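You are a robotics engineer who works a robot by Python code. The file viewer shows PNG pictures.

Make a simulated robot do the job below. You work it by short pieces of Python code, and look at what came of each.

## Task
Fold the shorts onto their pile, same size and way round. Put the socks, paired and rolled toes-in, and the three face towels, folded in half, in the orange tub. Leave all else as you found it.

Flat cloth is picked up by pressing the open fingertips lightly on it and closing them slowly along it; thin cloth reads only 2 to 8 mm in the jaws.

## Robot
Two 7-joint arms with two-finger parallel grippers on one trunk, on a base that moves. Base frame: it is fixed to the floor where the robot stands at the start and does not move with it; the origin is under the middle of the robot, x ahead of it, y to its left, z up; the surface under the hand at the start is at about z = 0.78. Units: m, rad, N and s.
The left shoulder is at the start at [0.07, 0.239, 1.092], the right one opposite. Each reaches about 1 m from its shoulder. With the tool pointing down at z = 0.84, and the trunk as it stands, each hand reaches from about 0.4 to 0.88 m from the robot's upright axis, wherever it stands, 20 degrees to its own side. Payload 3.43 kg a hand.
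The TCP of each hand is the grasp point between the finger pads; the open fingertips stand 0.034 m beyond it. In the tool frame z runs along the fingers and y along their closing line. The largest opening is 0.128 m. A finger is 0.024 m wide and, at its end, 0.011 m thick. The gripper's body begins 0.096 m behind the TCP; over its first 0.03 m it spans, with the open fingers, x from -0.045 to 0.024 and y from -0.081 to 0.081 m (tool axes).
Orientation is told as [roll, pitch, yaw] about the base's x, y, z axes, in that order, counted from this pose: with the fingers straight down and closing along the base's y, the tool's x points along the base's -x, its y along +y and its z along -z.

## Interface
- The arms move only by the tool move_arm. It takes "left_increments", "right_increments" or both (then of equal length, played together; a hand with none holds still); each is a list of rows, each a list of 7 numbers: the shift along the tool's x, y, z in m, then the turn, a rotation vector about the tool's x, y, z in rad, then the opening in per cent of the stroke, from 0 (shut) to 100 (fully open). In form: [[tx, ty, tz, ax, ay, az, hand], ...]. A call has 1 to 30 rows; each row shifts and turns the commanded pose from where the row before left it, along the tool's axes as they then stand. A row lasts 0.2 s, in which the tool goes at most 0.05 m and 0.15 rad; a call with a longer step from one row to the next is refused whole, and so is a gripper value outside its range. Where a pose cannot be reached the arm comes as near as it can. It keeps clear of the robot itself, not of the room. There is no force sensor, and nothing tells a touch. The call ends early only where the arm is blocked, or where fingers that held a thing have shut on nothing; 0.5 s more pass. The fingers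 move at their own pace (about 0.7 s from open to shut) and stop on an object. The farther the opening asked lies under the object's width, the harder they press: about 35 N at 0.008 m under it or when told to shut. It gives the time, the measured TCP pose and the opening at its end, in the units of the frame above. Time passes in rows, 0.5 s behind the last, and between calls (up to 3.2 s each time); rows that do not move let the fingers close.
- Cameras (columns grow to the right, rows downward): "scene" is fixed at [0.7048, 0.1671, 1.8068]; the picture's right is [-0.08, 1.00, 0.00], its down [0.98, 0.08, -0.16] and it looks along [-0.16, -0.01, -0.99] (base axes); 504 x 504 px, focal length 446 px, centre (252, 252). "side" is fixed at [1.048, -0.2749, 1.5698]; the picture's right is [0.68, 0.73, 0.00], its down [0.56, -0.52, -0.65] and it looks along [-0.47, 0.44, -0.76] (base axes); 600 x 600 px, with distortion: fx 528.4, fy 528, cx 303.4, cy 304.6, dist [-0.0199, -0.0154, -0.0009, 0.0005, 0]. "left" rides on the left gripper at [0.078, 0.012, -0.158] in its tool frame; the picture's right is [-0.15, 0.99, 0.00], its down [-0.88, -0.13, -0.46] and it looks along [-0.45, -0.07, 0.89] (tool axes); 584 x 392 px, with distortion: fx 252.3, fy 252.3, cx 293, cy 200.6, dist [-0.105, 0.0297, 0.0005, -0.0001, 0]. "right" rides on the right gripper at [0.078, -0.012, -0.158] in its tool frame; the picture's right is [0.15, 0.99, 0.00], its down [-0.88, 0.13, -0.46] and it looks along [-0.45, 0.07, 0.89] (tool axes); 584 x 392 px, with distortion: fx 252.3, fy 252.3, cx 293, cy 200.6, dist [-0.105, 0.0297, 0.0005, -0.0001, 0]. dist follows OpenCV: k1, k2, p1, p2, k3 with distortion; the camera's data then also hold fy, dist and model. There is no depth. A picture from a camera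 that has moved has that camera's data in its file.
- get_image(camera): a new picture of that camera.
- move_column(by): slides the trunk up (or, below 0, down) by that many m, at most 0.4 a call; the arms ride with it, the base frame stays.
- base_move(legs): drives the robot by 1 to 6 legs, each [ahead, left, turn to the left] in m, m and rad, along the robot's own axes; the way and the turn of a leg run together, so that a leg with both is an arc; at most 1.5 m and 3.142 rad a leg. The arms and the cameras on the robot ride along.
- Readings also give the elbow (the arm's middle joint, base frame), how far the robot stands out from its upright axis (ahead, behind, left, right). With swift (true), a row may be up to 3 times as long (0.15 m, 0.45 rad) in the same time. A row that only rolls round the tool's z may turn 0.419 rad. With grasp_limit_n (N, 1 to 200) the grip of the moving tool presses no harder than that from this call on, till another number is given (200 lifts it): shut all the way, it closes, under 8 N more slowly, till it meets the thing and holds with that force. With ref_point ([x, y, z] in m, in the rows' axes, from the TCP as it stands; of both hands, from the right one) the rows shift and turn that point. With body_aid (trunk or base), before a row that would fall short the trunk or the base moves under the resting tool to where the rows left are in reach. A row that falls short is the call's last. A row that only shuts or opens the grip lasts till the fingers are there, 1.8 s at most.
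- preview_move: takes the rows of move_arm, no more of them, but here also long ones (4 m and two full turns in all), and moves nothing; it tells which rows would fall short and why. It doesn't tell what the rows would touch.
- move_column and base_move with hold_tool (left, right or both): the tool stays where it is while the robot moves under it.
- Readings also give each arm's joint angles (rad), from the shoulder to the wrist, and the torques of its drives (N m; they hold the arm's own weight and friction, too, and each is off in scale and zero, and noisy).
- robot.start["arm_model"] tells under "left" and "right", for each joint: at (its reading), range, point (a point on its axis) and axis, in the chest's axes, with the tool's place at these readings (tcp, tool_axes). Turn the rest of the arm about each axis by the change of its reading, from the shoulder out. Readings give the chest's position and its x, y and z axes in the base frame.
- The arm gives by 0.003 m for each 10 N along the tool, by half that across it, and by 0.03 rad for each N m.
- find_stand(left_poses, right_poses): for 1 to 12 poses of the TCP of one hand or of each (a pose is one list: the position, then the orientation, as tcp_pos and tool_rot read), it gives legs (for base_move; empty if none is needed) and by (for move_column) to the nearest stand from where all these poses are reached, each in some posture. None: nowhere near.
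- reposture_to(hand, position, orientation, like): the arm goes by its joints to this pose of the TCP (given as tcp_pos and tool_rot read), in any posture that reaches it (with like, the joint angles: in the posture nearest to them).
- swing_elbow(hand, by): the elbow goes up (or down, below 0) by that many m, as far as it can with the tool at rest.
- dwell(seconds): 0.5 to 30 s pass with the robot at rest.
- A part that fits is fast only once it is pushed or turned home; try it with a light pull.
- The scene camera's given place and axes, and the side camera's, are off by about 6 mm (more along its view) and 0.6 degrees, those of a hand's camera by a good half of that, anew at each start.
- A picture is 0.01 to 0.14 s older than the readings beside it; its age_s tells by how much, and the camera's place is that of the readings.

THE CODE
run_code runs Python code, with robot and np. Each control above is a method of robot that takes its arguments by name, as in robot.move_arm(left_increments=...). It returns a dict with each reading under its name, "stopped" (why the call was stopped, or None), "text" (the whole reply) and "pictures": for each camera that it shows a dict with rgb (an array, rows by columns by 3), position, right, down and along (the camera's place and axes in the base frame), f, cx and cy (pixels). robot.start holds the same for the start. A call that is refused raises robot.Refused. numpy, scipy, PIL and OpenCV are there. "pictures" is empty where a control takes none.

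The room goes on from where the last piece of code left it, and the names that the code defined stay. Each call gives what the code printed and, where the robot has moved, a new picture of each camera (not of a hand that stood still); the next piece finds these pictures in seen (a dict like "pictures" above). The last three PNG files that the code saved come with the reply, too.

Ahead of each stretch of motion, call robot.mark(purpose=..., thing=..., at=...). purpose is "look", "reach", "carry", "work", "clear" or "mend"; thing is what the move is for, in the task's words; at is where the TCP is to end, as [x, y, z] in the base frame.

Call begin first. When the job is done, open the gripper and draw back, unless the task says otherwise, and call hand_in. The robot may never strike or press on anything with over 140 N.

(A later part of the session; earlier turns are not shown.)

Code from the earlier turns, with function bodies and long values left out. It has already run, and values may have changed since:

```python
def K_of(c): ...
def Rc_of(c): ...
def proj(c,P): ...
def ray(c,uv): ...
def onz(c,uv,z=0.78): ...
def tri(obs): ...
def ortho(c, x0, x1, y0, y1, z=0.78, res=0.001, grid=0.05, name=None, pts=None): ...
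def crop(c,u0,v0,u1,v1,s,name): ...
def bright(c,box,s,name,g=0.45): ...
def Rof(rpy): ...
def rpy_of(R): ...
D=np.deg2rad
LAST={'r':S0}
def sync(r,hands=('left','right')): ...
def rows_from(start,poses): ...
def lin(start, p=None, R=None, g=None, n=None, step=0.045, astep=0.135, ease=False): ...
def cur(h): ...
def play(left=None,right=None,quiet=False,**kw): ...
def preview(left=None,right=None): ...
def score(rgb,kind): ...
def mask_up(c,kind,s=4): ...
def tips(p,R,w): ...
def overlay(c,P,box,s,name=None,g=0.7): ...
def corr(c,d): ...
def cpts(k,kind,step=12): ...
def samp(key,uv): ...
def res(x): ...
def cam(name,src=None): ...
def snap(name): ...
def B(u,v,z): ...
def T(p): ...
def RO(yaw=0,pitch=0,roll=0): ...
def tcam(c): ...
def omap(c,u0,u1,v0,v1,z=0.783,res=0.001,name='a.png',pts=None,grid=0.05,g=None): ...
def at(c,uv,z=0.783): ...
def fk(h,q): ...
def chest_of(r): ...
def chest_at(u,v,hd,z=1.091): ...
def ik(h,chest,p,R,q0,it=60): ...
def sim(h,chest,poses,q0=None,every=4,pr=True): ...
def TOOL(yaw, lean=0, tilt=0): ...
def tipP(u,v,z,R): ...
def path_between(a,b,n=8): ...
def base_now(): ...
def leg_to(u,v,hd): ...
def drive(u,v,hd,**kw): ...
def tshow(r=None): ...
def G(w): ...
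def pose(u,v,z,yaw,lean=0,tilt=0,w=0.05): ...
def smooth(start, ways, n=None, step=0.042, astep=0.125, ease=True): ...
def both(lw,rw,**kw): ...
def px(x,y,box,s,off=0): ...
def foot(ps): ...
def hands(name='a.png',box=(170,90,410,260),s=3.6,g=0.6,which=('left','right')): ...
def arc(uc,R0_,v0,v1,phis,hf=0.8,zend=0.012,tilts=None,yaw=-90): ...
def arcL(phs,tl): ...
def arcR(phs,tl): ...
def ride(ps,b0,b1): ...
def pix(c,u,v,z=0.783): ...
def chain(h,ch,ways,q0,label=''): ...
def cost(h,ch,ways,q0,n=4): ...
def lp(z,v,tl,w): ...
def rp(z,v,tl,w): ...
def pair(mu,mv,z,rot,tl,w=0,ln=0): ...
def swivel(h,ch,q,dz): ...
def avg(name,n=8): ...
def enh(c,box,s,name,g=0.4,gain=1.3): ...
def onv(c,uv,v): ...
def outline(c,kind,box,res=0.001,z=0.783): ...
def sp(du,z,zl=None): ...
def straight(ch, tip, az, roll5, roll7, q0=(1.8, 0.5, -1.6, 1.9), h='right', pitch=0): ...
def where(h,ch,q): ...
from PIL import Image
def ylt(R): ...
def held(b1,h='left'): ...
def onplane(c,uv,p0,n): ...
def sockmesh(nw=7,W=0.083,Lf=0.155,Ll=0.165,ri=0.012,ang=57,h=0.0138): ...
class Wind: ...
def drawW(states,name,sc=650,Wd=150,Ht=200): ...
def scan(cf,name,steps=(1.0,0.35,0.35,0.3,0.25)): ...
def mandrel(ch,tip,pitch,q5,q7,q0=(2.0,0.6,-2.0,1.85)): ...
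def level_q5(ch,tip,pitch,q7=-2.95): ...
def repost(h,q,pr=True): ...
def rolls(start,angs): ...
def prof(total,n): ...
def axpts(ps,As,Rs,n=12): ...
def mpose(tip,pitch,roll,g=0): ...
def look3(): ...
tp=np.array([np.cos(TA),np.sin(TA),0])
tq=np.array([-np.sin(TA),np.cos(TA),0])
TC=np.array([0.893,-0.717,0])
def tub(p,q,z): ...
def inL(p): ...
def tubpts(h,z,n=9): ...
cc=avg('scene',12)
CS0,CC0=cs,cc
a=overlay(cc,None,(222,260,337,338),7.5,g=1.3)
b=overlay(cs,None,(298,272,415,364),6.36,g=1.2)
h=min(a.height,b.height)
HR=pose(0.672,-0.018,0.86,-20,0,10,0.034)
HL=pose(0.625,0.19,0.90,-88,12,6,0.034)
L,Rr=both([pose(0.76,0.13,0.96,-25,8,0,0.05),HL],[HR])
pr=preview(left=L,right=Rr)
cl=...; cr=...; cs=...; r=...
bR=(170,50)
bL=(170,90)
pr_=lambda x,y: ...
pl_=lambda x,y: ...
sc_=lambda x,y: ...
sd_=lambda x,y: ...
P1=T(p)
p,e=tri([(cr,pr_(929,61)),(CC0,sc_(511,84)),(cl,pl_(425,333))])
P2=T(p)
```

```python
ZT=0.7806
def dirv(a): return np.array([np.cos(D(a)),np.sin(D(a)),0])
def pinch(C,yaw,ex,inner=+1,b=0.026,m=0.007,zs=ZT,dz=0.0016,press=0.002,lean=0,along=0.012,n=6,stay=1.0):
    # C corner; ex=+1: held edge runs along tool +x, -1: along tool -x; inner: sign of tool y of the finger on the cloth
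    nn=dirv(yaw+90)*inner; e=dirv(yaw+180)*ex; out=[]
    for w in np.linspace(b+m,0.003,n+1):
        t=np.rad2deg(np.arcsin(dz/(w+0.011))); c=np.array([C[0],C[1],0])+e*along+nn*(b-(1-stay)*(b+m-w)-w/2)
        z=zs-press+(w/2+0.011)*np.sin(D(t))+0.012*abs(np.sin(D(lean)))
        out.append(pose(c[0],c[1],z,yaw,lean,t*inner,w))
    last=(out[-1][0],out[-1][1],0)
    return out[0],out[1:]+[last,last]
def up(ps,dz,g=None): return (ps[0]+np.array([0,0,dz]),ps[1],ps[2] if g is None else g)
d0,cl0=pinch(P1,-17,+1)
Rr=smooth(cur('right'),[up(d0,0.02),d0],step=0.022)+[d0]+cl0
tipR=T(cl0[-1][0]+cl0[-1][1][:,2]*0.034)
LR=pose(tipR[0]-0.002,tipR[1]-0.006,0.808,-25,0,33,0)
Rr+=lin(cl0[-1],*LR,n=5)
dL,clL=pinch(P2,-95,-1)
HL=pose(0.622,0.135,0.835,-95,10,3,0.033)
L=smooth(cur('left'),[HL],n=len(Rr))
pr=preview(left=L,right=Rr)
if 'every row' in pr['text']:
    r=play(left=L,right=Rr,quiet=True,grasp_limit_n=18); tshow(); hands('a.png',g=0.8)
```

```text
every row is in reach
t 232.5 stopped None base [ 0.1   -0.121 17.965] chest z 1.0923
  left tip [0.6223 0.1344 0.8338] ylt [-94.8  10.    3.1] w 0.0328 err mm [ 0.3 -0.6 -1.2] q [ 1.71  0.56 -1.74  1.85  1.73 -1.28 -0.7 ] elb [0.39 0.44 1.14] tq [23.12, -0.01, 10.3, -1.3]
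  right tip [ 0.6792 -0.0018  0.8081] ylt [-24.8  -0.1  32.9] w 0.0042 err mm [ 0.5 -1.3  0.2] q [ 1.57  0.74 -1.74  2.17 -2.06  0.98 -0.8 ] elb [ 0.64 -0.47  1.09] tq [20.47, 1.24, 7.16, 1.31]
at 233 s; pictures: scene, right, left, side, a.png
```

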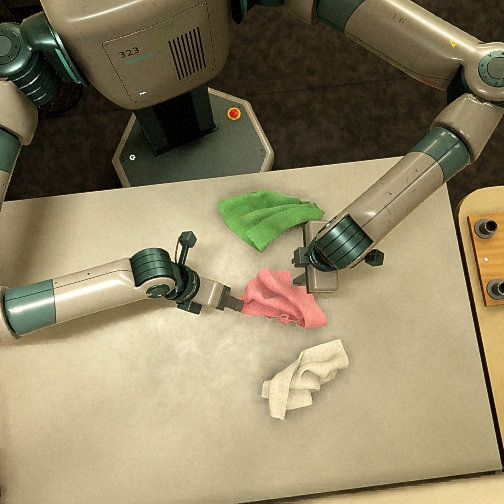

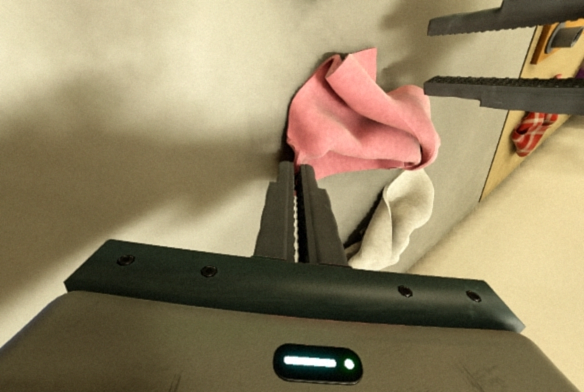

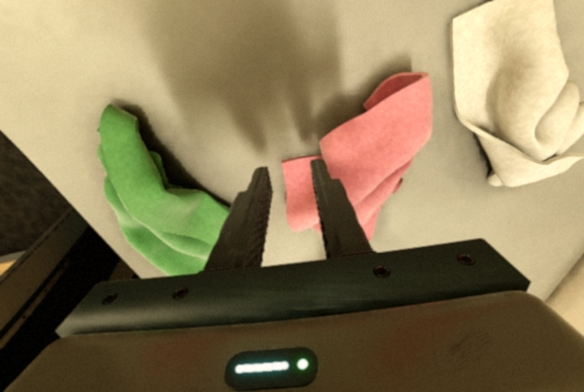

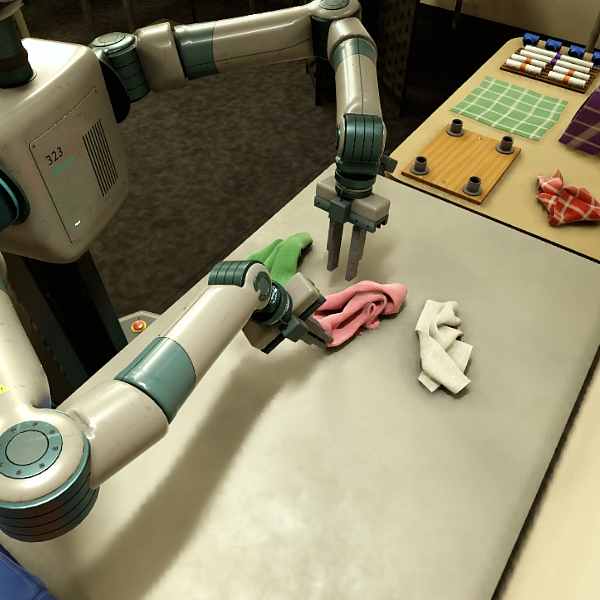

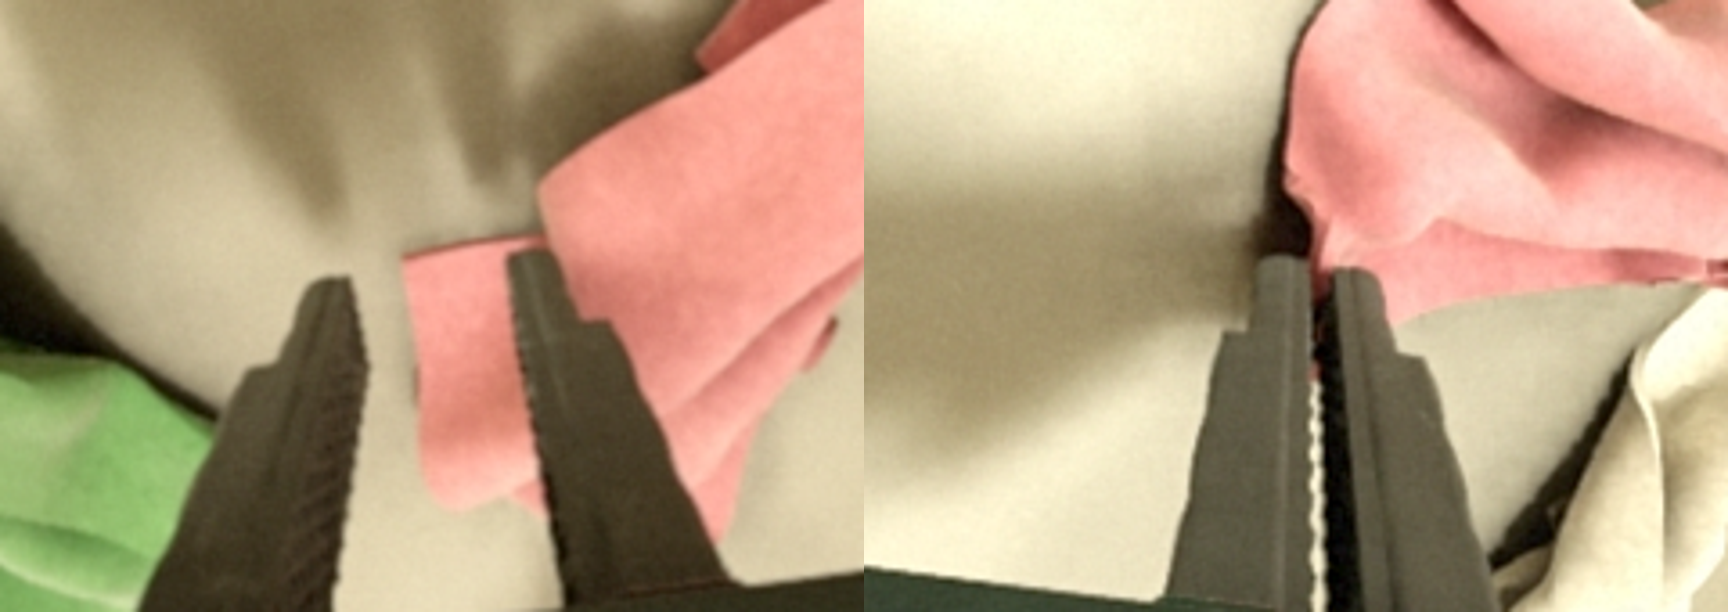

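```python
cl=snap('left'); P2n=at(cl,px(403,260,(170,90),3.6),0.7843)[0]; print(P2n)
dL,clL=pinch(P2n,-95,-1,b=0.023)
robot.mark(purpose='reach',thing='pink face towel',at=list(map(float,dL[0])))
L=smooth(cur('left'),[up(dL,0.018),dL],step=0.02)+[dL]+clL
tipLp=T(clL[-1][0]+clL[-1][1][:,2]*0.034)
L+=lin(clL[-1],*pose(tipLp[0]-0.003,tipLp[1]+0.006,0.82,-92,5,10,0),n=4)
pr=preview(left=L)
if 'every row' in pr['text']:
    r=play(left=L,quiet=True,grasp_limit_n=18); tshow(); hands('a.png',g=0.8)
```

```text
[0.6144 0.1237 0.7843]
every row is in reach
t 236.5 stopped None base [ 0.1   -0.121 17.965] chest z 1.0928
  left tip [0.6317 0.1156 0.8186] ylt [-92.1   4.9  10.1] w 0.0038 err mm [-0.1 -0.3 -1.4] q [ 1.72  0.5  -1.78  1.95  1.51 -1.24 -0.46] elb [0.4  0.42 1.14] tq [23.65, 0.71, 10.44, -1.04]
  right tip [ 0.6792 -0.0022  0.8081] ylt [-24.8  -0.1  32.9] w 0.0042 err mm [ 0.5 -1.7  0.2] q [ 1.57  0.74 -1.74  2.17 -2.06  0.98 -0.8 ] elb [ 0.64 -0.47  1.09] tq [20.85, 0.33, 7.06, 0.88]
at 236 s; pictures: scene, left, side, a.png
```

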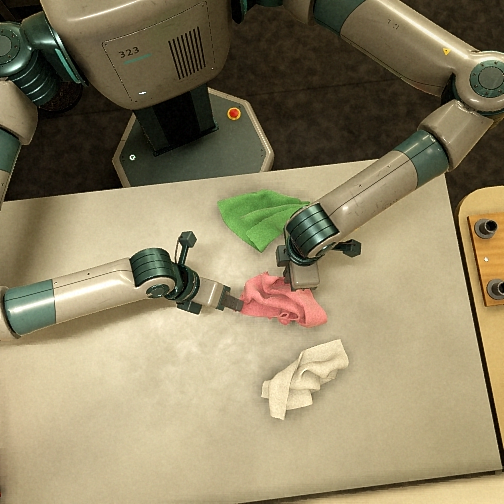

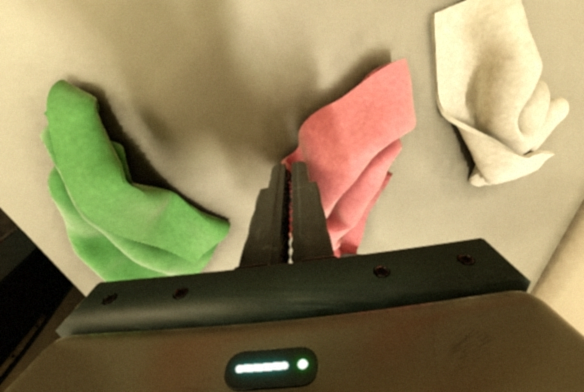

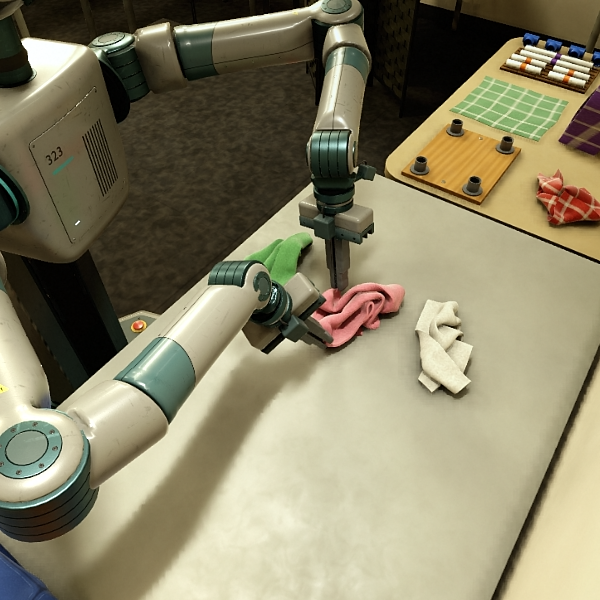

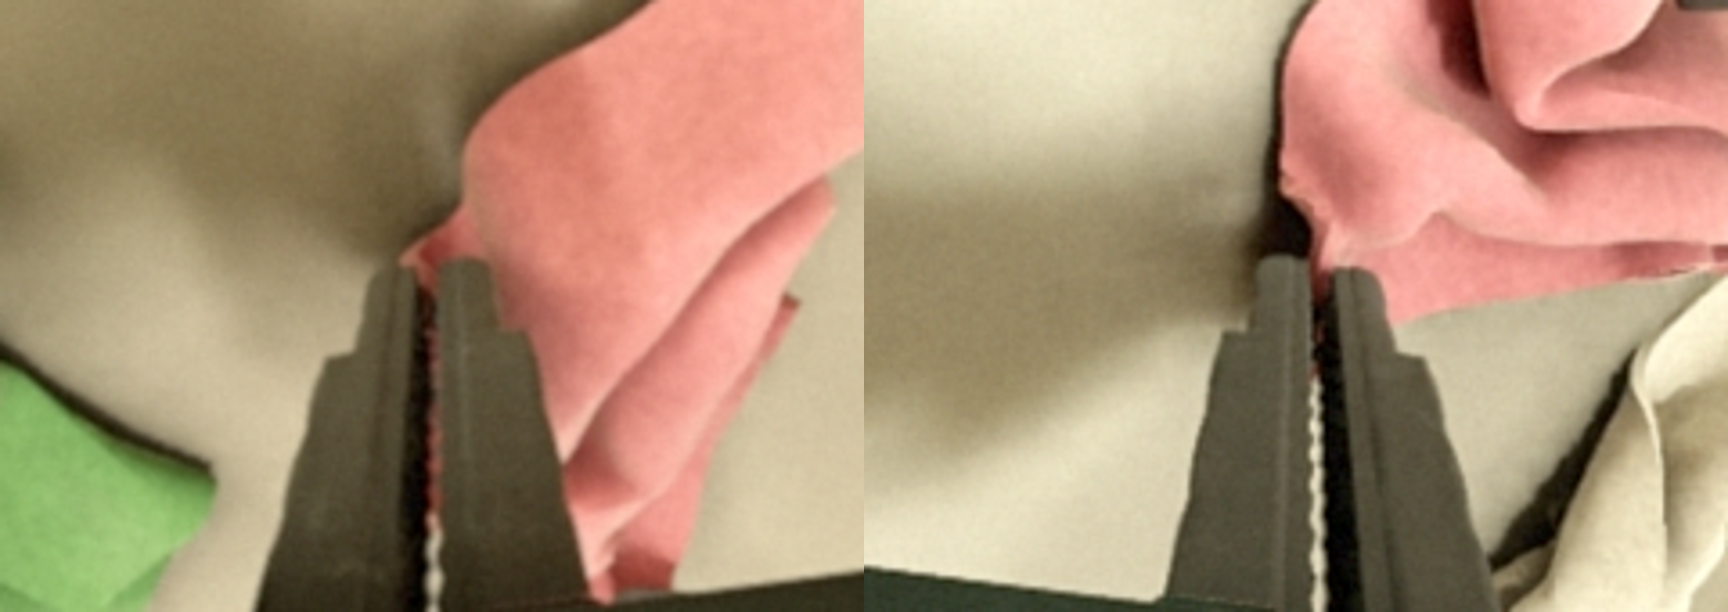

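```python
WL=[pose(0.636,0.115,0.92,-88,9,12,0),pose(0.645,0.09,1.08,-79,8,18,0)]
WR=[pose(0.678,-0.04,0.92,-45,-10,25,0),pose(0.68,-0.095,1.08,-79,-8,18,0)]
robot.mark(purpose='work',thing='pink face towel (spreading)',at=list(map(float,WR[-1][0])))
L,Rr=both(WL,WR,step=0.035)
pr=preview(left=L,right=Rr)
if 'every row' in pr['text']:
    r=play(left=L,right=Rr,quiet=True); tshow()
    cs=snap('side'); enh(cs,(230,130,430,400),3.5,'a.png',g=0.9,gain=1.2); hands('b.png',box=(150,30,440,270),s=3,g=0.8)
```

```text
every row is in reach
t 239.4 stopped None base [ 0.1   -0.121 17.965] chest z 1.0926
  left tip [0.6446 0.0892 1.0788] ylt [-79.1   8.2  18.2] w 0.0036 err mm [-0.5 -0.7 -1.2] q [ 2.09  0.46 -1.57  1.85  1.81 -1.44 -0.26] elb [0.37 0.39 1.29] tq [20.99, 0.42, 9.33, -4.93]
  right tip [ 0.6805 -0.0961  1.0802] ylt [-78.9  -7.9  18.2] w 0.0042 err mm [ 0.3 -1.1  0.2] q [ 2.11  0.72 -1.56  2.02 -1.35  1.55 -0.1 ] elb [ 0.6  -0.48  1.27] tq [19.01, -2.45, 6.21, -3.92]
at 240 s; pictures: scene, right, left, side, a.png, b.png
```

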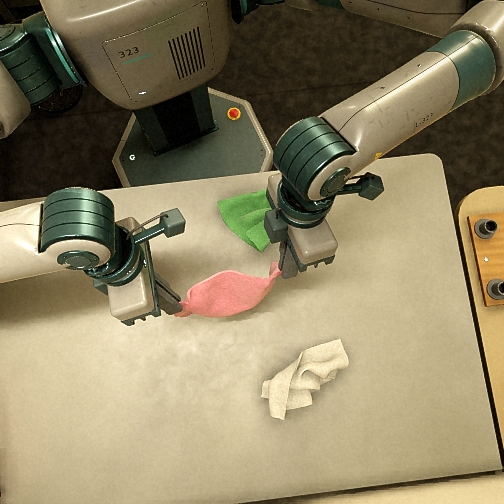

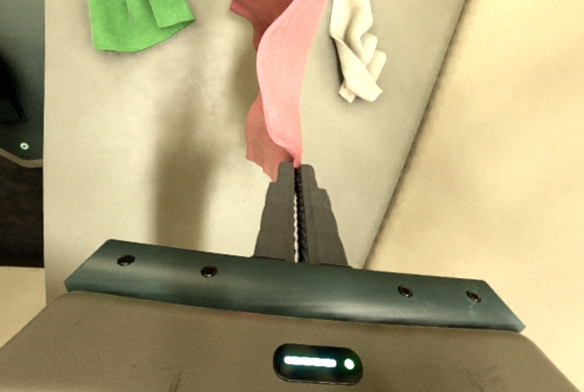

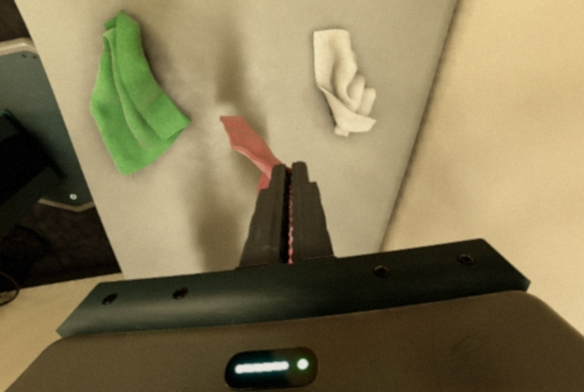

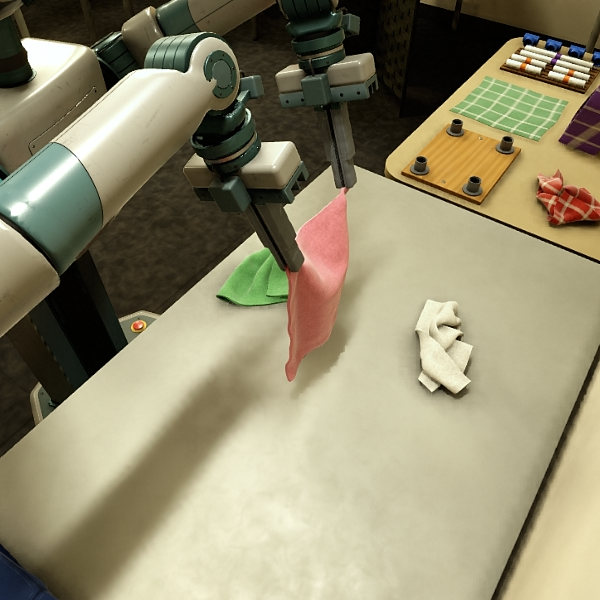

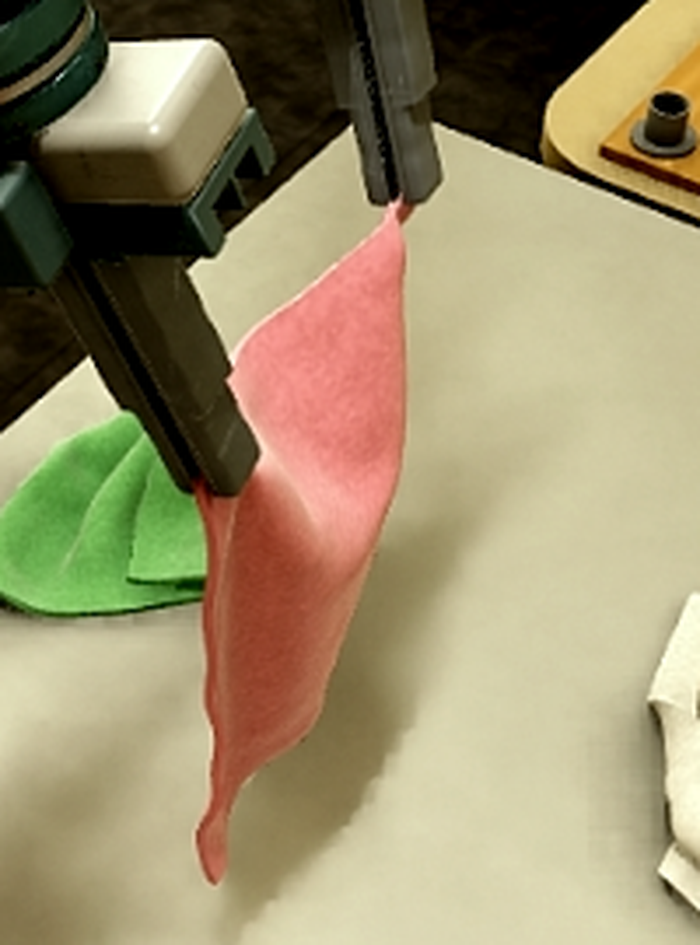

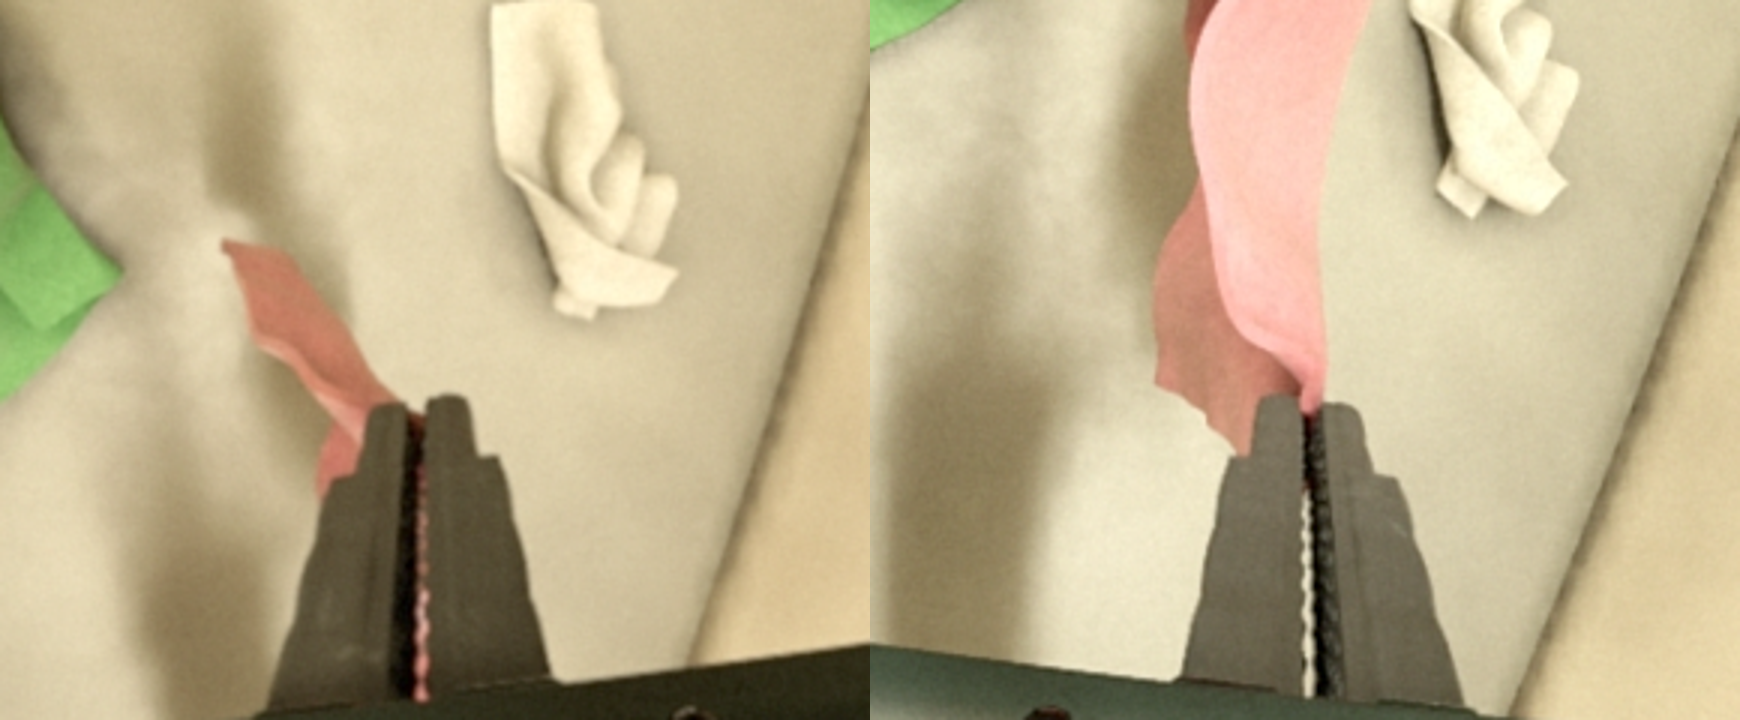

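```python
cs=avg('side',3); cc=avg('scene',3); cr=avg('right',3); cl=avg('left',3)
a=overlay(cc,None,(165,250,295,330),7,g=1.0); b=overlay(cr,None,(215,0,345,190),2.947,g=0.9); c_=overlay(cl,None,(205,100,305,200),5.6,g=0.9)
h=min(a.height,b.height,c_.height); Image.fromarray(np.hstack([np.array(x)[:h] for x in (a,b,c_)])).save('a.png')
overlay(cs,None,(270,175,370,390),4.5,'b.png',g=1.0)
```

```text
at 244 s; pictures: a.png, b.png
```

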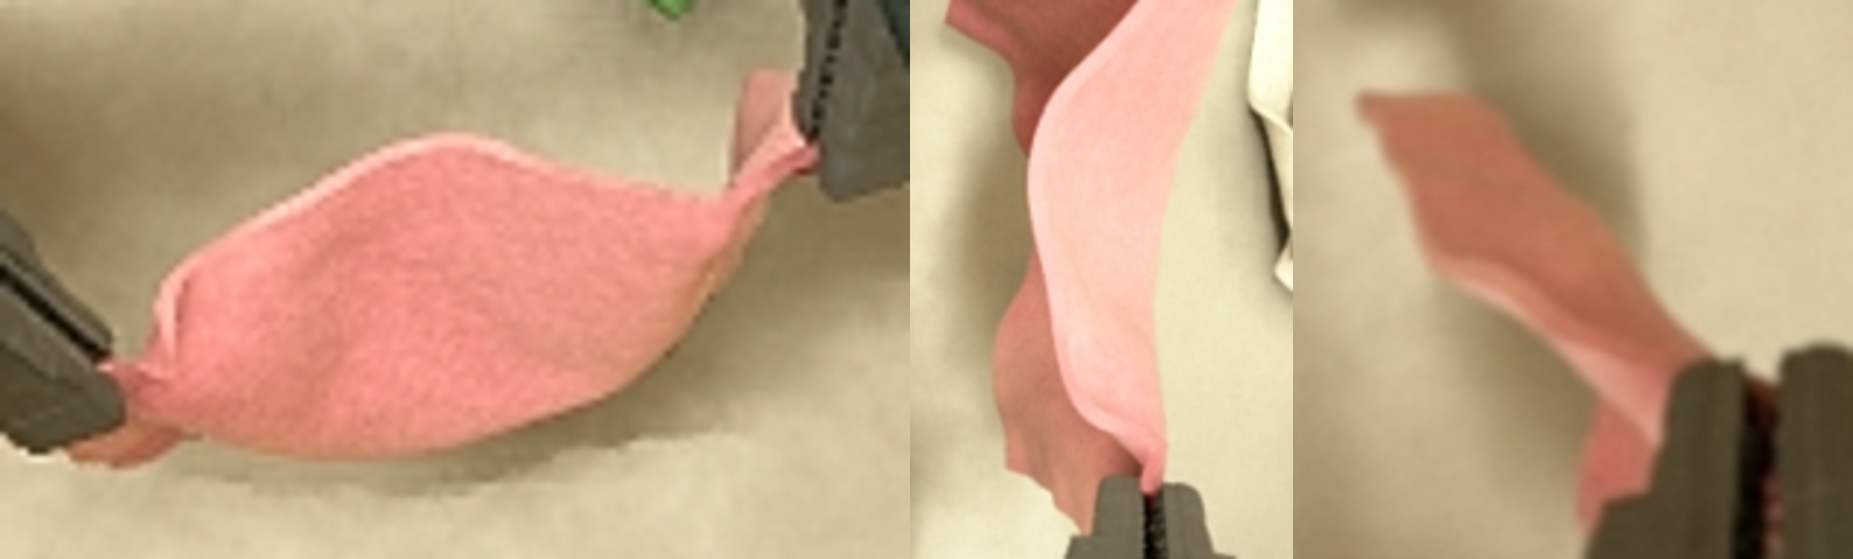

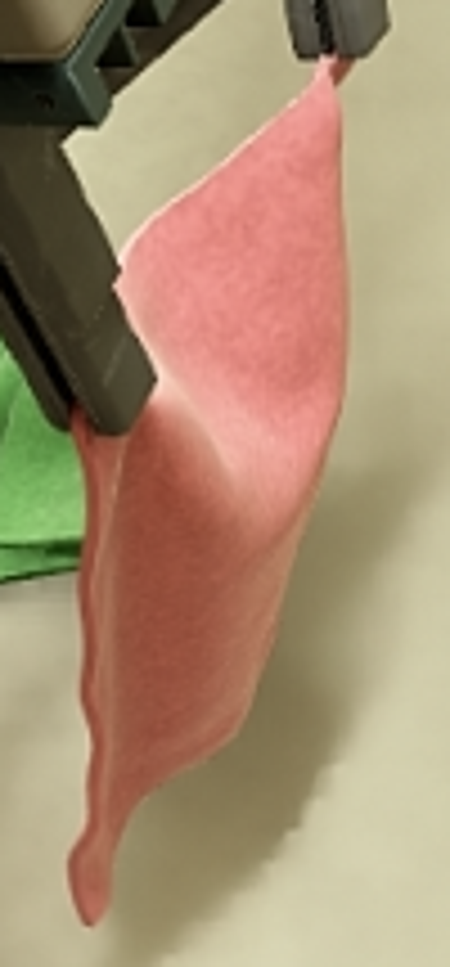

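```python
sc_=lambda x,y:px(x,y,(165,250),7); rr_=lambda x,y:px(x,y,(215,0),2.947,910); ll_=lambda x,y:px(x,y,(205,100),5.6,1293); sd_=lambda x,y:px(x,y,(270,175),4.5)
p,e=tri([(cs,sd_(90,926)),(cr,rr_(1007,467))]); BR=T(p); print('BR',BR.round(4),e)
p,e=tri([(cl,ll_(1357,99)),(cr,rr_(946,21))]); BL=T(p); print('BL',BL.round(4),e)
print('bottom width',np.linalg.norm(BR-BL))
# top edge: intersect scene rays with the outline seen from the right camera / side
edge_r=np.array([rr_(*x) for x in [(1155,490),(1150,465),(1125,440),(1090,420),(1065,385),(1050,310),(1035,240),(1030,170),(1045,105),(1075,65),(1110,30),(1135,2)]])
edge_s=np.array([sd_(*x) for x in [(118,275),(135,235),(175,200),(230,158),(280,115),(315,80),(325,58)]])
def near(c,E,uv,c0):
    zs=np.linspace(0.98,1.1,241); P=np.array([onz(c0,uv,z)[0] for z in zs]); U=proj(c,P)
    Ed=np.vstack([np.linspace(E[i],E[i+1],20) for i in range(len(E)-1)]); d=np.linalg.norm(U[:,None]-Ed[None],axis=2).min(1); i=d.argmin(); return T(P[i]),d[i]
pts=[T(cur('right')[0]+cur('right')[1][:,2]*0.034)]
for x,w in [((160,340),'r'),((165,285),'r'),((250,220),'r'),((350,165),'r'),((450,132),'r'),((550,165),'s'),((650,190),'s'),((725,195),'s'),((790,140),'s')]:
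    p,d=near(cr,edge_r,sc_(*x),cc) if w=='r' else near(cs,edge_s,sc_(*x),cc); pts.append(p); print(p.round(3),round(d,1))
pts.append(T(cur('left')[0]+cur('left')[1][:,2]*0.034)); pts=np.array(pts); print(np.linalg.norm(np.diff(pts,axis=0),axis=1).round(3), np.linalg.norm(np.diff(pts,axis=0),axis=1).sum())
```

```text
BR [ 0.6897 -0.1259  0.8464] [0.0001, 0.0001]
BL [0.6054 0.0819 0.8408] [0.0017, 0.0017]
bottom width 0.2243121853123488
[ 0.67  -0.075  1.075] 0.1
[ 0.658 -0.072  1.081] 0.1
[ 0.645 -0.052  1.07 ] 0.2
[ 0.634 -0.028  1.066] 0.4
[ 0.629 -0.004  1.068] 0.0
[0.64  0.018 1.072] 0.1
[0.65  0.04  1.084] 0.1
[0.654 0.057 1.096] 0.1
[0.641 0.074 1.071] 0.1
[0.023 0.014 0.026 0.027 0.025 0.025 0.027 0.02  0.033 0.018] 0.23808644218725583
at 244 s; pictures: none, as the robot has not moved
```

```python
ZF=0.784; HS=0.109
def pairT(p,z,tilt=16,hs=HS,q0=0.0,w=0,dp=0,lr=6,ll=12):
    return pose(*tub(p+dp,q0+hs,z),-83.5,ll,tilt,w),pose(*tub(p-dp,q0-hs,z),-83.5,lr,tilt,w)
keys=[(-0.09,1.11,22),(-0.125,1.02,20),(0.02,0.89,22),(-0.05,0.86,18),(-0.09,0.795,14)]
for Qs in [(0.245,-0.215,-27),(0.26,-0.24,-26),(0.26,-0.27,-22)]:
    ch=chest_at(*Qs); print(Qs)
    W=[pairT(*k) for k in keys]
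    chain('left',ch,[w[0] for w in W],np.array(LAST['r']['left_joint angles']))
    chain('right',ch,[w[1] for w in W],np.array(LAST['r']['right_joint angles']))
```

```text
(0.245, -0.215, -27)
    left [ 0.78 -0.61  1.14] err 0.0 [ 2.15 -0.04 -1.71  1.26  1.75 -1.52  0.33] elb [ 0.72 -0.24  1.32] wr [ 0.68 -0.58  1.35]
    left [ 0.74 -0.62  1.05] err 0.0002 [ 2.07 -0.04 -1.75  1.44  1.69 -1.42  0.51] elb [ 0.73 -0.25  1.29] wr [ 0.66 -0.58  1.27]
    left [ 0.89 -0.6   0.92] err 0.0 [ 1.85  0.04 -1.92  1.3   1.5  -1.24  0.34] elb [ 0.78 -0.23  1.2 ] wr [ 0.79 -0.57  1.13]
    left [ 0.82 -0.61  0.89] err 0.0001 [ 1.83  0.02 -1.9   1.42  1.5  -1.23  0.48] elb [ 0.78 -0.24  1.19] wr [ 0.74 -0.57  1.11]
    left [ 0.78 -0.61  0.83] err 0.0001 [ 1.74 -0.   -1.93  1.46  1.46 -1.16  0.56] elb [ 0.78 -0.26  1.15] wr [ 0.72 -0.57  1.05]
    right [ 0.8  -0.83  1.14] err 0.0 [ 1.97  0.63 -1.55  1.15 -1.46  1.55 -1.63] elb [ 0.4  -0.82  1.23] wr [ 0.71 -0.82  1.36]
    right [ 0.77 -0.84  1.05] err 0.0002 [ 1.87  0.77 -1.58  1.4  -1.51  1.46 -1.53] elb [ 0.36 -0.85  1.19] wr [ 0.69 -0.82  1.27]
    right [ 0.91 -0.82  0.92] err 0.0 [ 1.65  0.45 -1.61  0.95 -1.58  1.22 -1.67] elb [ 0.48 -0.78  1.12] wr [ 0.82 -0.81  1.14]
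    right [ 0.84 -0.83  0.89] err 0.0001 [ 1.64  0.61 -1.65  1.21 -1.61  1.25 -1.55] elb [ 0.43 -0.82  1.12] wr [ 0.77 -0.81  1.12]
    right [ 0.81 -0.83  0.83] err 0.0001 [ 1.58  0.66 -1.7   1.3  -1.65  1.22 -1.51] elb [ 0.41 -0.84  1.09] wr [ 0.75 -0.82  1.06]
(0.26, -0.24, -26)
    left [ 0.78 -0.61  1.14] err 0.0 [ 2.18 -0.01 -1.7   1.37  1.76 -1.52  0.39] elb [ 0.73 -0.24  1.33] wr [ 0.68 -0.58  1.35]
    left [ 0.74 -0.62  1.05] err 0.0002 [ 2.09 -0.02 -1.75  1.54  1.7  -1.42  0.57] elb [ 0.75 -0.26  1.3 ] wr [ 0.66 -0.58  1.27]
    left [ 0.89 -0.6   0.92] err 0.0 [ 1.87  0.08 -1.92  1.42  1.49 -1.23  0.41] elb [ 0.8  -0.24  1.21] wr [ 0.79 -0.57  1.13]
    left [ 0.82 -0.61  0.89] err 0.0001 [ 1.85  0.04 -1.91  1.53  1.49 -1.22  0.55] elb [ 0.8  -0.25  1.2 ] wr [ 0.74 -0.57  1.11]
    left [ 0.78 -0.61  0.83] err 0.0001 [ 1.76  0.02 -1.94  1.57  1.44 -1.16  0.63] elb [ 0.8  -0.26  1.16] wr [ 0.72 -0.57  1.05]
    right [ 0.8  -0.83  1.14] err 0.0 [ 1.98  0.69 -1.55  1.3  -1.46  1.56 -1.53] elb [ 0.4  -0.85  1.23] wr [ 0.71 -0.82  1.36]
    right [ 0.77 -0.84  1.05] err 0.0002 [ 1.89  0.82 -1.59  1.53 -1.51  1.47 -1.44] elb [ 0.36 -0.88  1.19] wr [ 0.69 -0.82  1.27]
    right [ 0.91 -0.82  0.92] err 0.0 [ 1.66  0.53 -1.63  1.13 -1.61  1.22 -1.54] elb [ 0.48 -0.83  1.13] wr [ 0.82 -0.81  1.14]
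    right [ 0.84 -0.83  0.89] err 0.0001 [ 1.66  0.67 -1.66  1.36 -1.64  1.25 -1.44] elb [ 0.43 -0.86  1.12] wr [ 0.77 -0.81  1.12]
    right [ 0.81 -0.83  0.83] err 0.0001 [ 1.59  0.72 -1.71  1.44 -1.68  1.23 -1.4 ] elb [ 0.42 -0.87  1.09] wr [ 0.75 -0.82  1.06]
(0.26, -0.27, -22)
    left [ 0.78 -0.61  1.14] err 0.0 [ 2.19 -0.02 -1.68  1.41  1.77 -1.5   0.38] elb [ 0.73 -0.24  1.34] wr [ 0.68 -0.58  1.35]
    left [ 0.74 -0.62  1.05] err 0.0002 [ 2.1  -0.03 -1.73  1.59  1.7  -1.4   0.56] elb [ 0.74 -0.26  1.31] wr [ 0.66 -0.58  1.27]
    left [ 0.89 -0.6   0.92] err 0.0 [ 1.88  0.05 -1.91  1.45  1.48 -1.22  0.4 ] elb [ 0.8  -0.24  1.21] wr [ 0.79 -0.57  1.13]
    left [ 0.82 -0.61  0.89] err 0.0001 [ 1.86  0.02 -1.9   1.57  1.48 -1.21  0.54] elb [ 0.79 -0.25  1.2 ] wr [ 0.74 -0.57  1.11]
    left [ 0.78 -0.61  0.83] err 0.0001 [ 1.77 -0.   -1.93  1.6   1.43 -1.15  0.62] elb [ 0.8  -0.26  1.17] wr [ 0.72 -0.57  1.05]
    right [ 0.8  -0.83  1.14] err 0.0 [ 2.01  0.79 -1.55  1.44 -1.47  1.58 -1.42] elb [ 0.41 -0.89  1.23] wr [ 0.71 -0.82  1.36]
    right [ 0.77 -0.84  1.05] err 0.0002 [ 1.91  0.91 -1.59  1.65 -1.52  1.49 -1.33] elb [ 0.37 -0.92  1.19] wr [ 0.69 -0.82  1.27]
    right [ 0.91 -0.82  0.92] err 0.0 [ 1.68  0.64 -1.65  1.29 -1.65  1.23 -1.41] elb [ 0.49 -0.87  1.13] wr [ 0.82 -0.81  1.14]
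    right [ 0.84 -0.83  0.89] err 0.0001 [ 1.67  0.77 -1.68  1.5  -1.67  1.26 -1.33] elb [ 0.44 -0.9   1.12] wr [ 0.77 -0.81  1.12]
    right [ 0.81 -0.83  0.83] err 0.0001 [ 1.61  0.81 -1.73  1.57 -1.72  1.23 -1.28] elb [ 0.43 -0.91  1.1 ] wr [ 0.75 -0.82  1.06]
at 244 s; pictures: none, as the robot has not moved
```

```python
W=[pairT(*k) for k in keys]
for Qs in [(0.26,-0.17,-30),(0.26,-0.18,-33),(0.25,-0.16,-33),(0.27,-0.15,-34),(0.24,-0.18,-31)]:
    ch=chest_at(*Qs); out=[]
    for h,i in (('left',0),('right',1)):
        q=np.array(LAST['r'][h+'_joint angles']); p0,Rs,_,_=fk(h,q); st=(ch[0]+ch[1]@p0,ch[1]@Rs,0); rec=[]
        for w in W:
            q,_=sim(h,ch,lin(st,*w[i],n=8),q0=q,pr=False); q,e,pts=ik(h,ch,w[i][0],w[i][1],q); st=w[i]; rec.append((e,pts[3][1],q[3],q[1]))
        rec=np.array(rec); out.append('%s err %.4f elb_v %.2f q4min %.2f q2min %.2f'%(h,rec[:,0].max(),rec[:,1].min(),rec[:,2].min(),rec[:,3].min()))
    print(Qs,' | '.join(out))
```

```text
(0.26, -0.17, -30) left err 0.0002 elb_v -0.26 q4min 1.15 q2min -0.10 | right err 0.0002 elb_v -0.80 q4min 0.77 q2min 0.38
(0.26, -0.18, -33) left err 0.0002 elb_v -0.26 q4min 1.25 q2min -0.01 | right err 0.0002 elb_v -0.80 q4min 0.71 q2min 0.29
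(0.25, -0.16, -33) left err 0.0002 elb_v -0.25 q4min 1.14 q2min -0.06 | right err 0.0002 elb_v -0.78 q4min 0.46 q2min 0.19
(0.27, -0.15, -34) left err 0.0002 elb_v -0.26 q4min 1.15 q2min -0.07 | right err 0.0002 elb_v -0.77 q4min 0.57 q2min 0.25
(0.24, -0.18, -31) left err 0.0002 elb_v -0.25 q4min 1.17 q2min -0.04 | right err 0.0002 elb_v -0.80 q4min 0.61 q2min 0.27
at 244 s; pictures: none, as the robot has not moved
```

```python
Q2=(0.255,-0.175,-30)
a,b=pairT(-0.09,1.115,22,q0=0.035)
a0,b0_=ride(a,Q2,base_now()),ride(b,Q2,base_now())
print(T(a0[0]).round(3),T(b0_[0]).round(3))
robot.mark(purpose='carry',thing='pink face towel',at=list(map(float,b[0])))
L,Rr=both([a0],[b0_],step=0.035)
print([round(float(np.linalg.norm((l[0]+l[1][:,2]*0.034)-(r_[0]+r_[1][:,2]*0.034))),3) for l,r_ in zip(L,Rr)])
pr=preview(left=L,right=Rr)
if 'every row' in pr['text']:
    r=play(left=L,right=Rr,quiet=True); tshow()
    cs=snap('side'); overlay(cs,None,(300,150,560,420),3,'a.png',g=1.0)
    r=drive(*Q2); tshow()
```

```text
[ 0.747 -0.006  1.146] [ 0.927 -0.135  1.146]
[0.186, 0.184, 0.185, 0.187, 0.191, 0.198, 0.206, 0.214, 0.218]
every row is in reach
t 247.1 stopped None base [ 0.1   -0.121 17.965] chest z 1.0917
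  left tip [ 7.5970e-01 -3.0000e-04  1.1138e+00] ylt [-35.6  12.1  22.3] w 0.0036 err mm [-0.2 -0.9 -1.2] q [ 2.18 -0.   -1.72  1.32  1.76 -1.54  0.39] elb [0.44 0.21 1.33] tq [22.46, 5.75, 7.84, -5.31]
  right tip [ 0.9378 -0.1269  1.1145] ylt [-35.8   5.9  21.9] w 0.0042 err mm [ 0.6 -0.7 -0.5] q [ 1.97  0.59 -1.53  1.13 -1.46  1.56 -1.65] elb [ 0.63 -0.42  1.24] tq [26.11, -2.93, 5.95, -1.25]
base [  0.249  -0.173 -29.648] stopped None
t 250.1 stopped None base [  0.249  -0.173 -29.648] chest z 1.0917
  left tip [ 0.7871 -0.5786  1.1155] ylt [-83.2  12.3  22.3] w 0.0036 err mm [0. 0. 0.] q [ 2.18  0.   -1.72  1.32  1.76 -1.54  0.39] elb [ 0.73 -0.2   1.33] tq [21.98, 4.74, 7.62, -5.39]
  right tip [ 0.8133 -0.7952  1.1171] ylt [-83.2   6.4  21.7] w 0.0042 err mm [0. 0. 0.] q [ 1.97  0.58 -1.53  1.13 -1.46  1.56 -1.66] elb [ 0.39 -0.77  1.24] tq [25.78, -2.21, 5.54, -1.84]
at 250 s; pictures: scene, right, left, side, a.png
```

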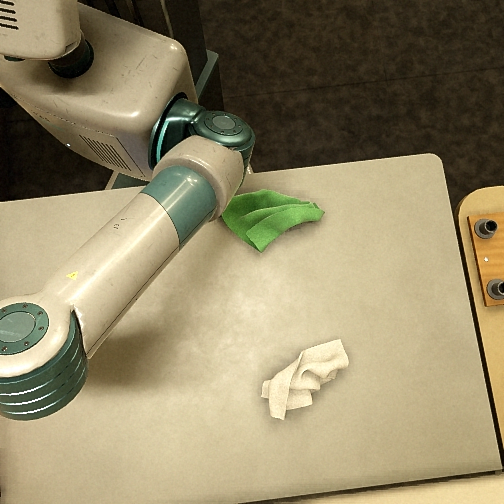

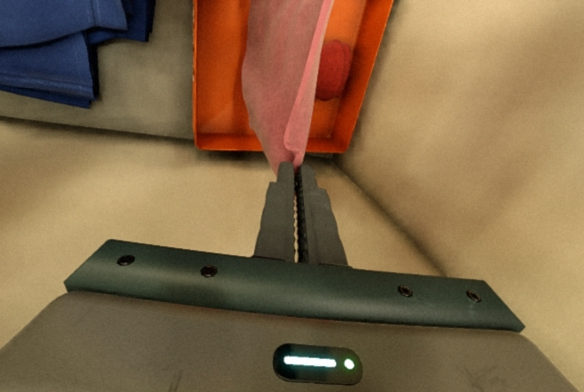

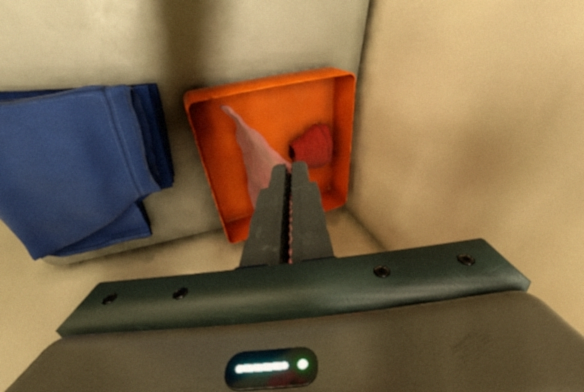

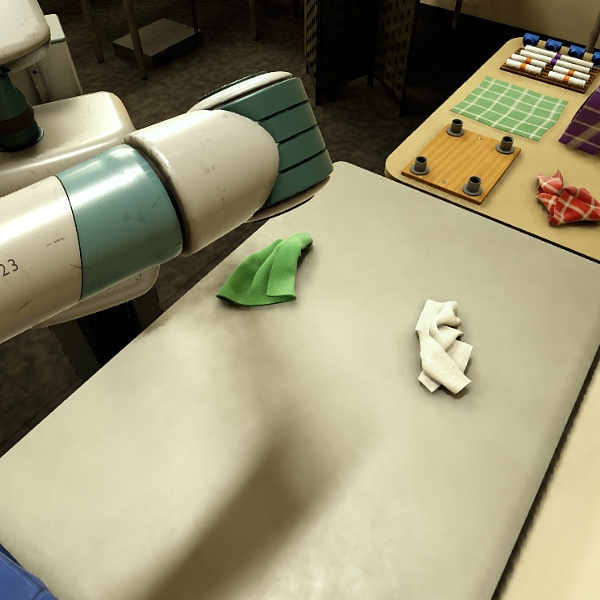

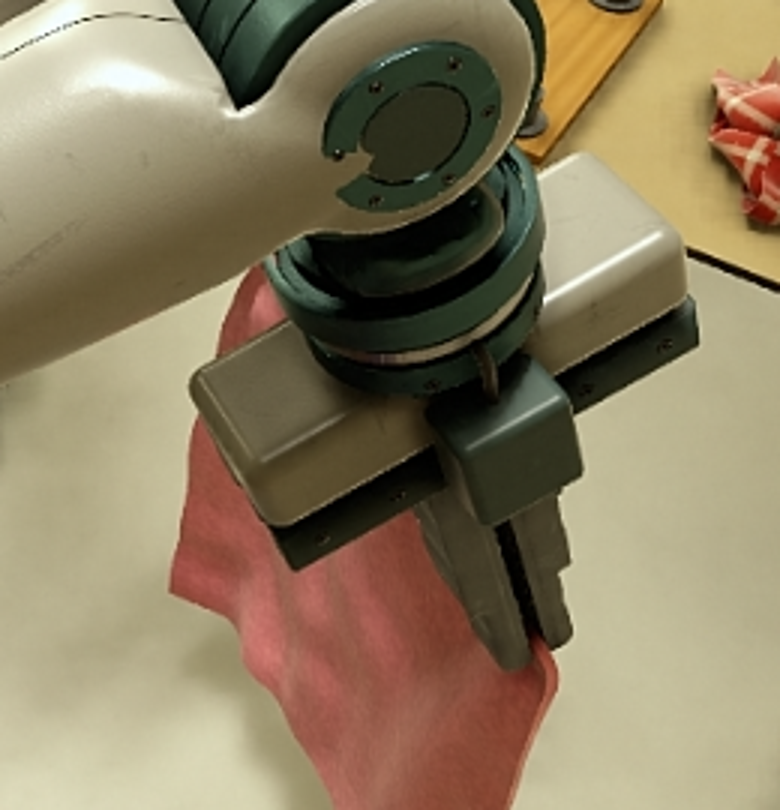

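```python
def intub(P):
    d=np.atleast_2d(P)-TC; return np.c_[d@tp,d@tq,d[:,2]].round(4).squeeze()
cr=avg('right',4); cl=avg('left',4)
P=np.vstack([tubpts(0.155,0.858),tubpts(0.153,0.784)])
a=overlay(cl,P,(175,60,365,250),4.5,g=0.8); b=overlay(cr,P,(185,0,400,190),4.5,g=0.8)
Image.fromarray(np.hstack([a,b])).save('a.png')
```

```text
at 254 s; pictures: a.png
```

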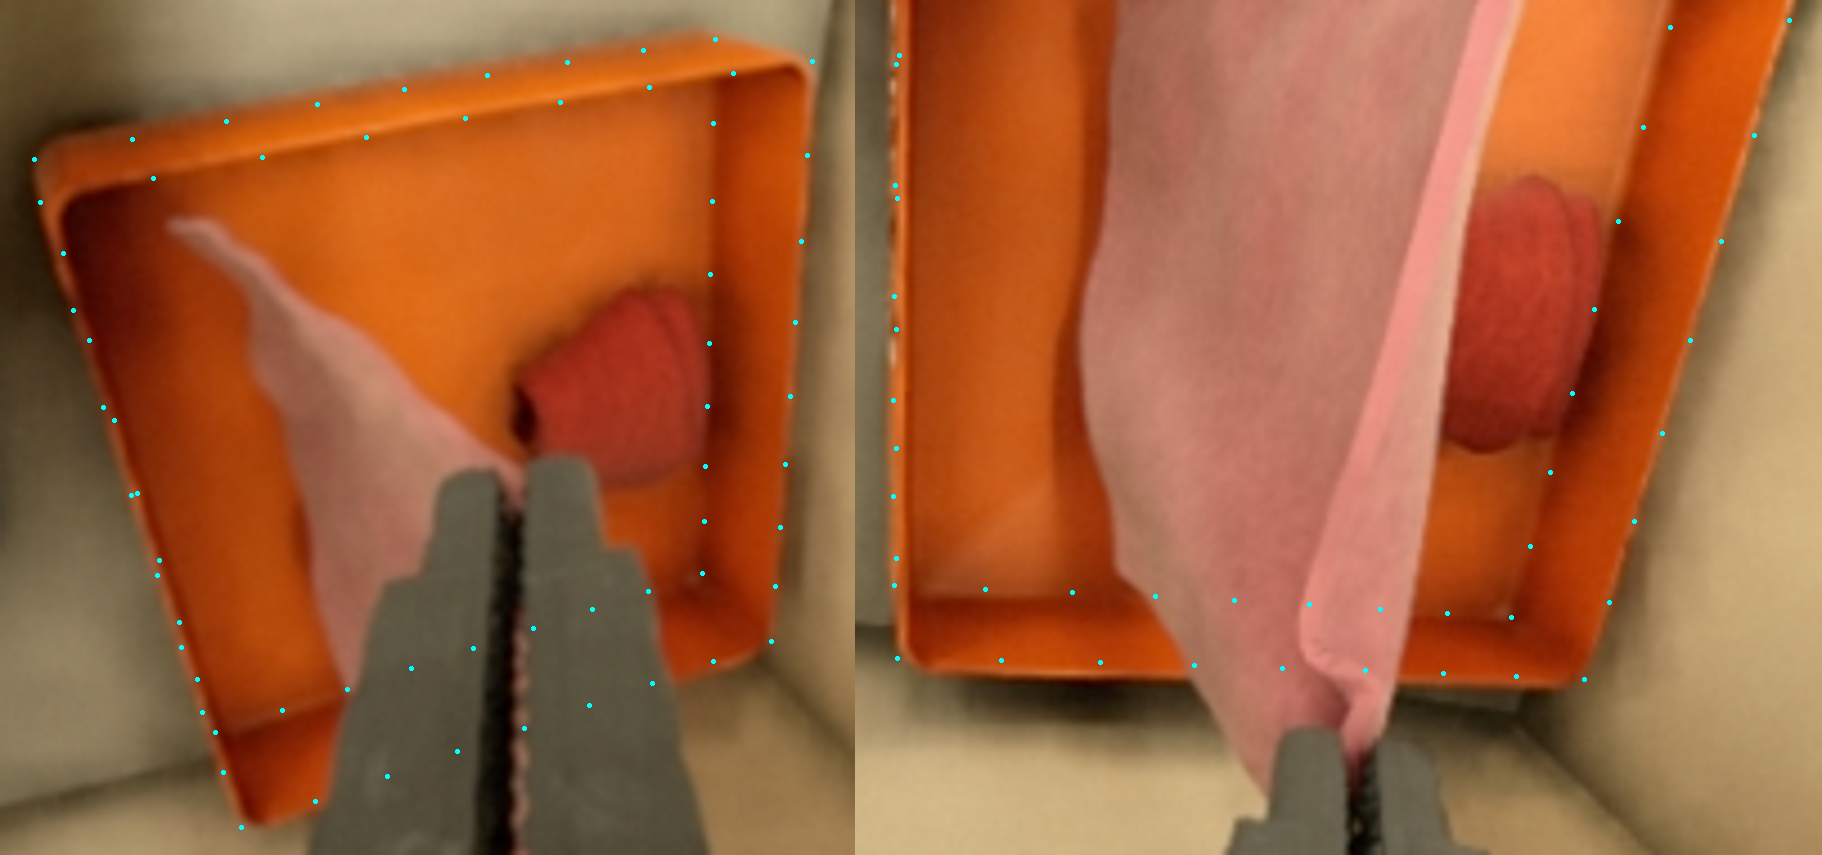

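```python
print(intub(at(cl,(212,109.5),0.88)),intub(at(cr,(242.8,127.3),0.882)),intub(at(cr,(235,76),0.882)),intub(at(cr,(242.5,5),0.882)))
TC=TC+0.002*tp-0.004*tq
def tubpath(keys,step=0.025,start=None,**kw):
    W=[pairT(*k,**kw) for k in keys]
    sl,sr=start or (cur('left'),cur('right'))
    a=smooth(sl,[w[0] for w in W],step=step); b=smooth(sr,[w[1] for w in W],step=step); n=max(len(a),len(b))
    return smooth(sl,[w[0] for w in W],n=n),smooth(sr,[w[1] for w in W],n=n)
robot.mark(purpose='work',thing='pink face towel (folding in the tub)',at=list(map(float,pairT(-0.09,0.795)[1][0])))
L,Rr=tubpath([(-0.098,1.095,22),(-0.118,1.05,21),(-0.122,1.028,20)],step=0.02)
L2,R2=tubpath([(-0.108,1.012,20),(-0.075,0.985,20),(-0.03,0.945,21),(0.022,0.898,22)],step=0.02,start=(L[-1],Rr[-1]))
L+=[L[-1]]*2+L2; Rr+=[Rr[-1]]*2+R2; print(len(L))
pr=preview(left=L,right=Rr)
def tublook(name='a.png',pts=None):
    global cr,cl
    cr=avg('right',3); cl=avg('left',3)
    a=overlay(cl,pts,(110,20,400,270),3.1,g=0.7); b=overlay(cr,pts,(110,0,400,250),3.1,g=0.7)
    Image.fromarray(np.hstack([a,b])).save(name)
if 'every row' in pr['text']:
    r=play(left=L,right=Rr,quiet=True); tshow(); tublook()
```

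```text
[-0.1169  0.1449  0.88  ] [-0.0796 -0.1104  0.882 ] [-0.0985 -0.0332  0.882 ] [-0.0964  0.0567  0.882 ]
21
every row is in reach
t 259.5 stopped None base [  0.248  -0.174 -29.648] chest z 1.0918
  left tip [ 0.9052 -0.6112  0.8967] ylt [-83.5  12.   22.1] w 0.0036 err mm [ 0.2 -1.3 -1.3] q [ 1.84 -0.01 -1.9   1.18  1.52 -1.26  0.31] elb [ 0.78 -0.23  1.2 ] tq [27.42, 2.44, 8.28, -3.71]
  right tip [ 0.9294 -0.8275  0.8961] ylt [-83.3   5.9  21.8] w 0.0042 err mm [-0.1 -1.  -1.9] q [ 1.64  0.36 -1.55  0.71 -1.55  1.25 -1.88] elb [ 0.5  -0.72  1.12] tq [29.99, 0.84, 4.53, 0.55]
at 260 s; pictures: scene, right, left, side, a.png
```

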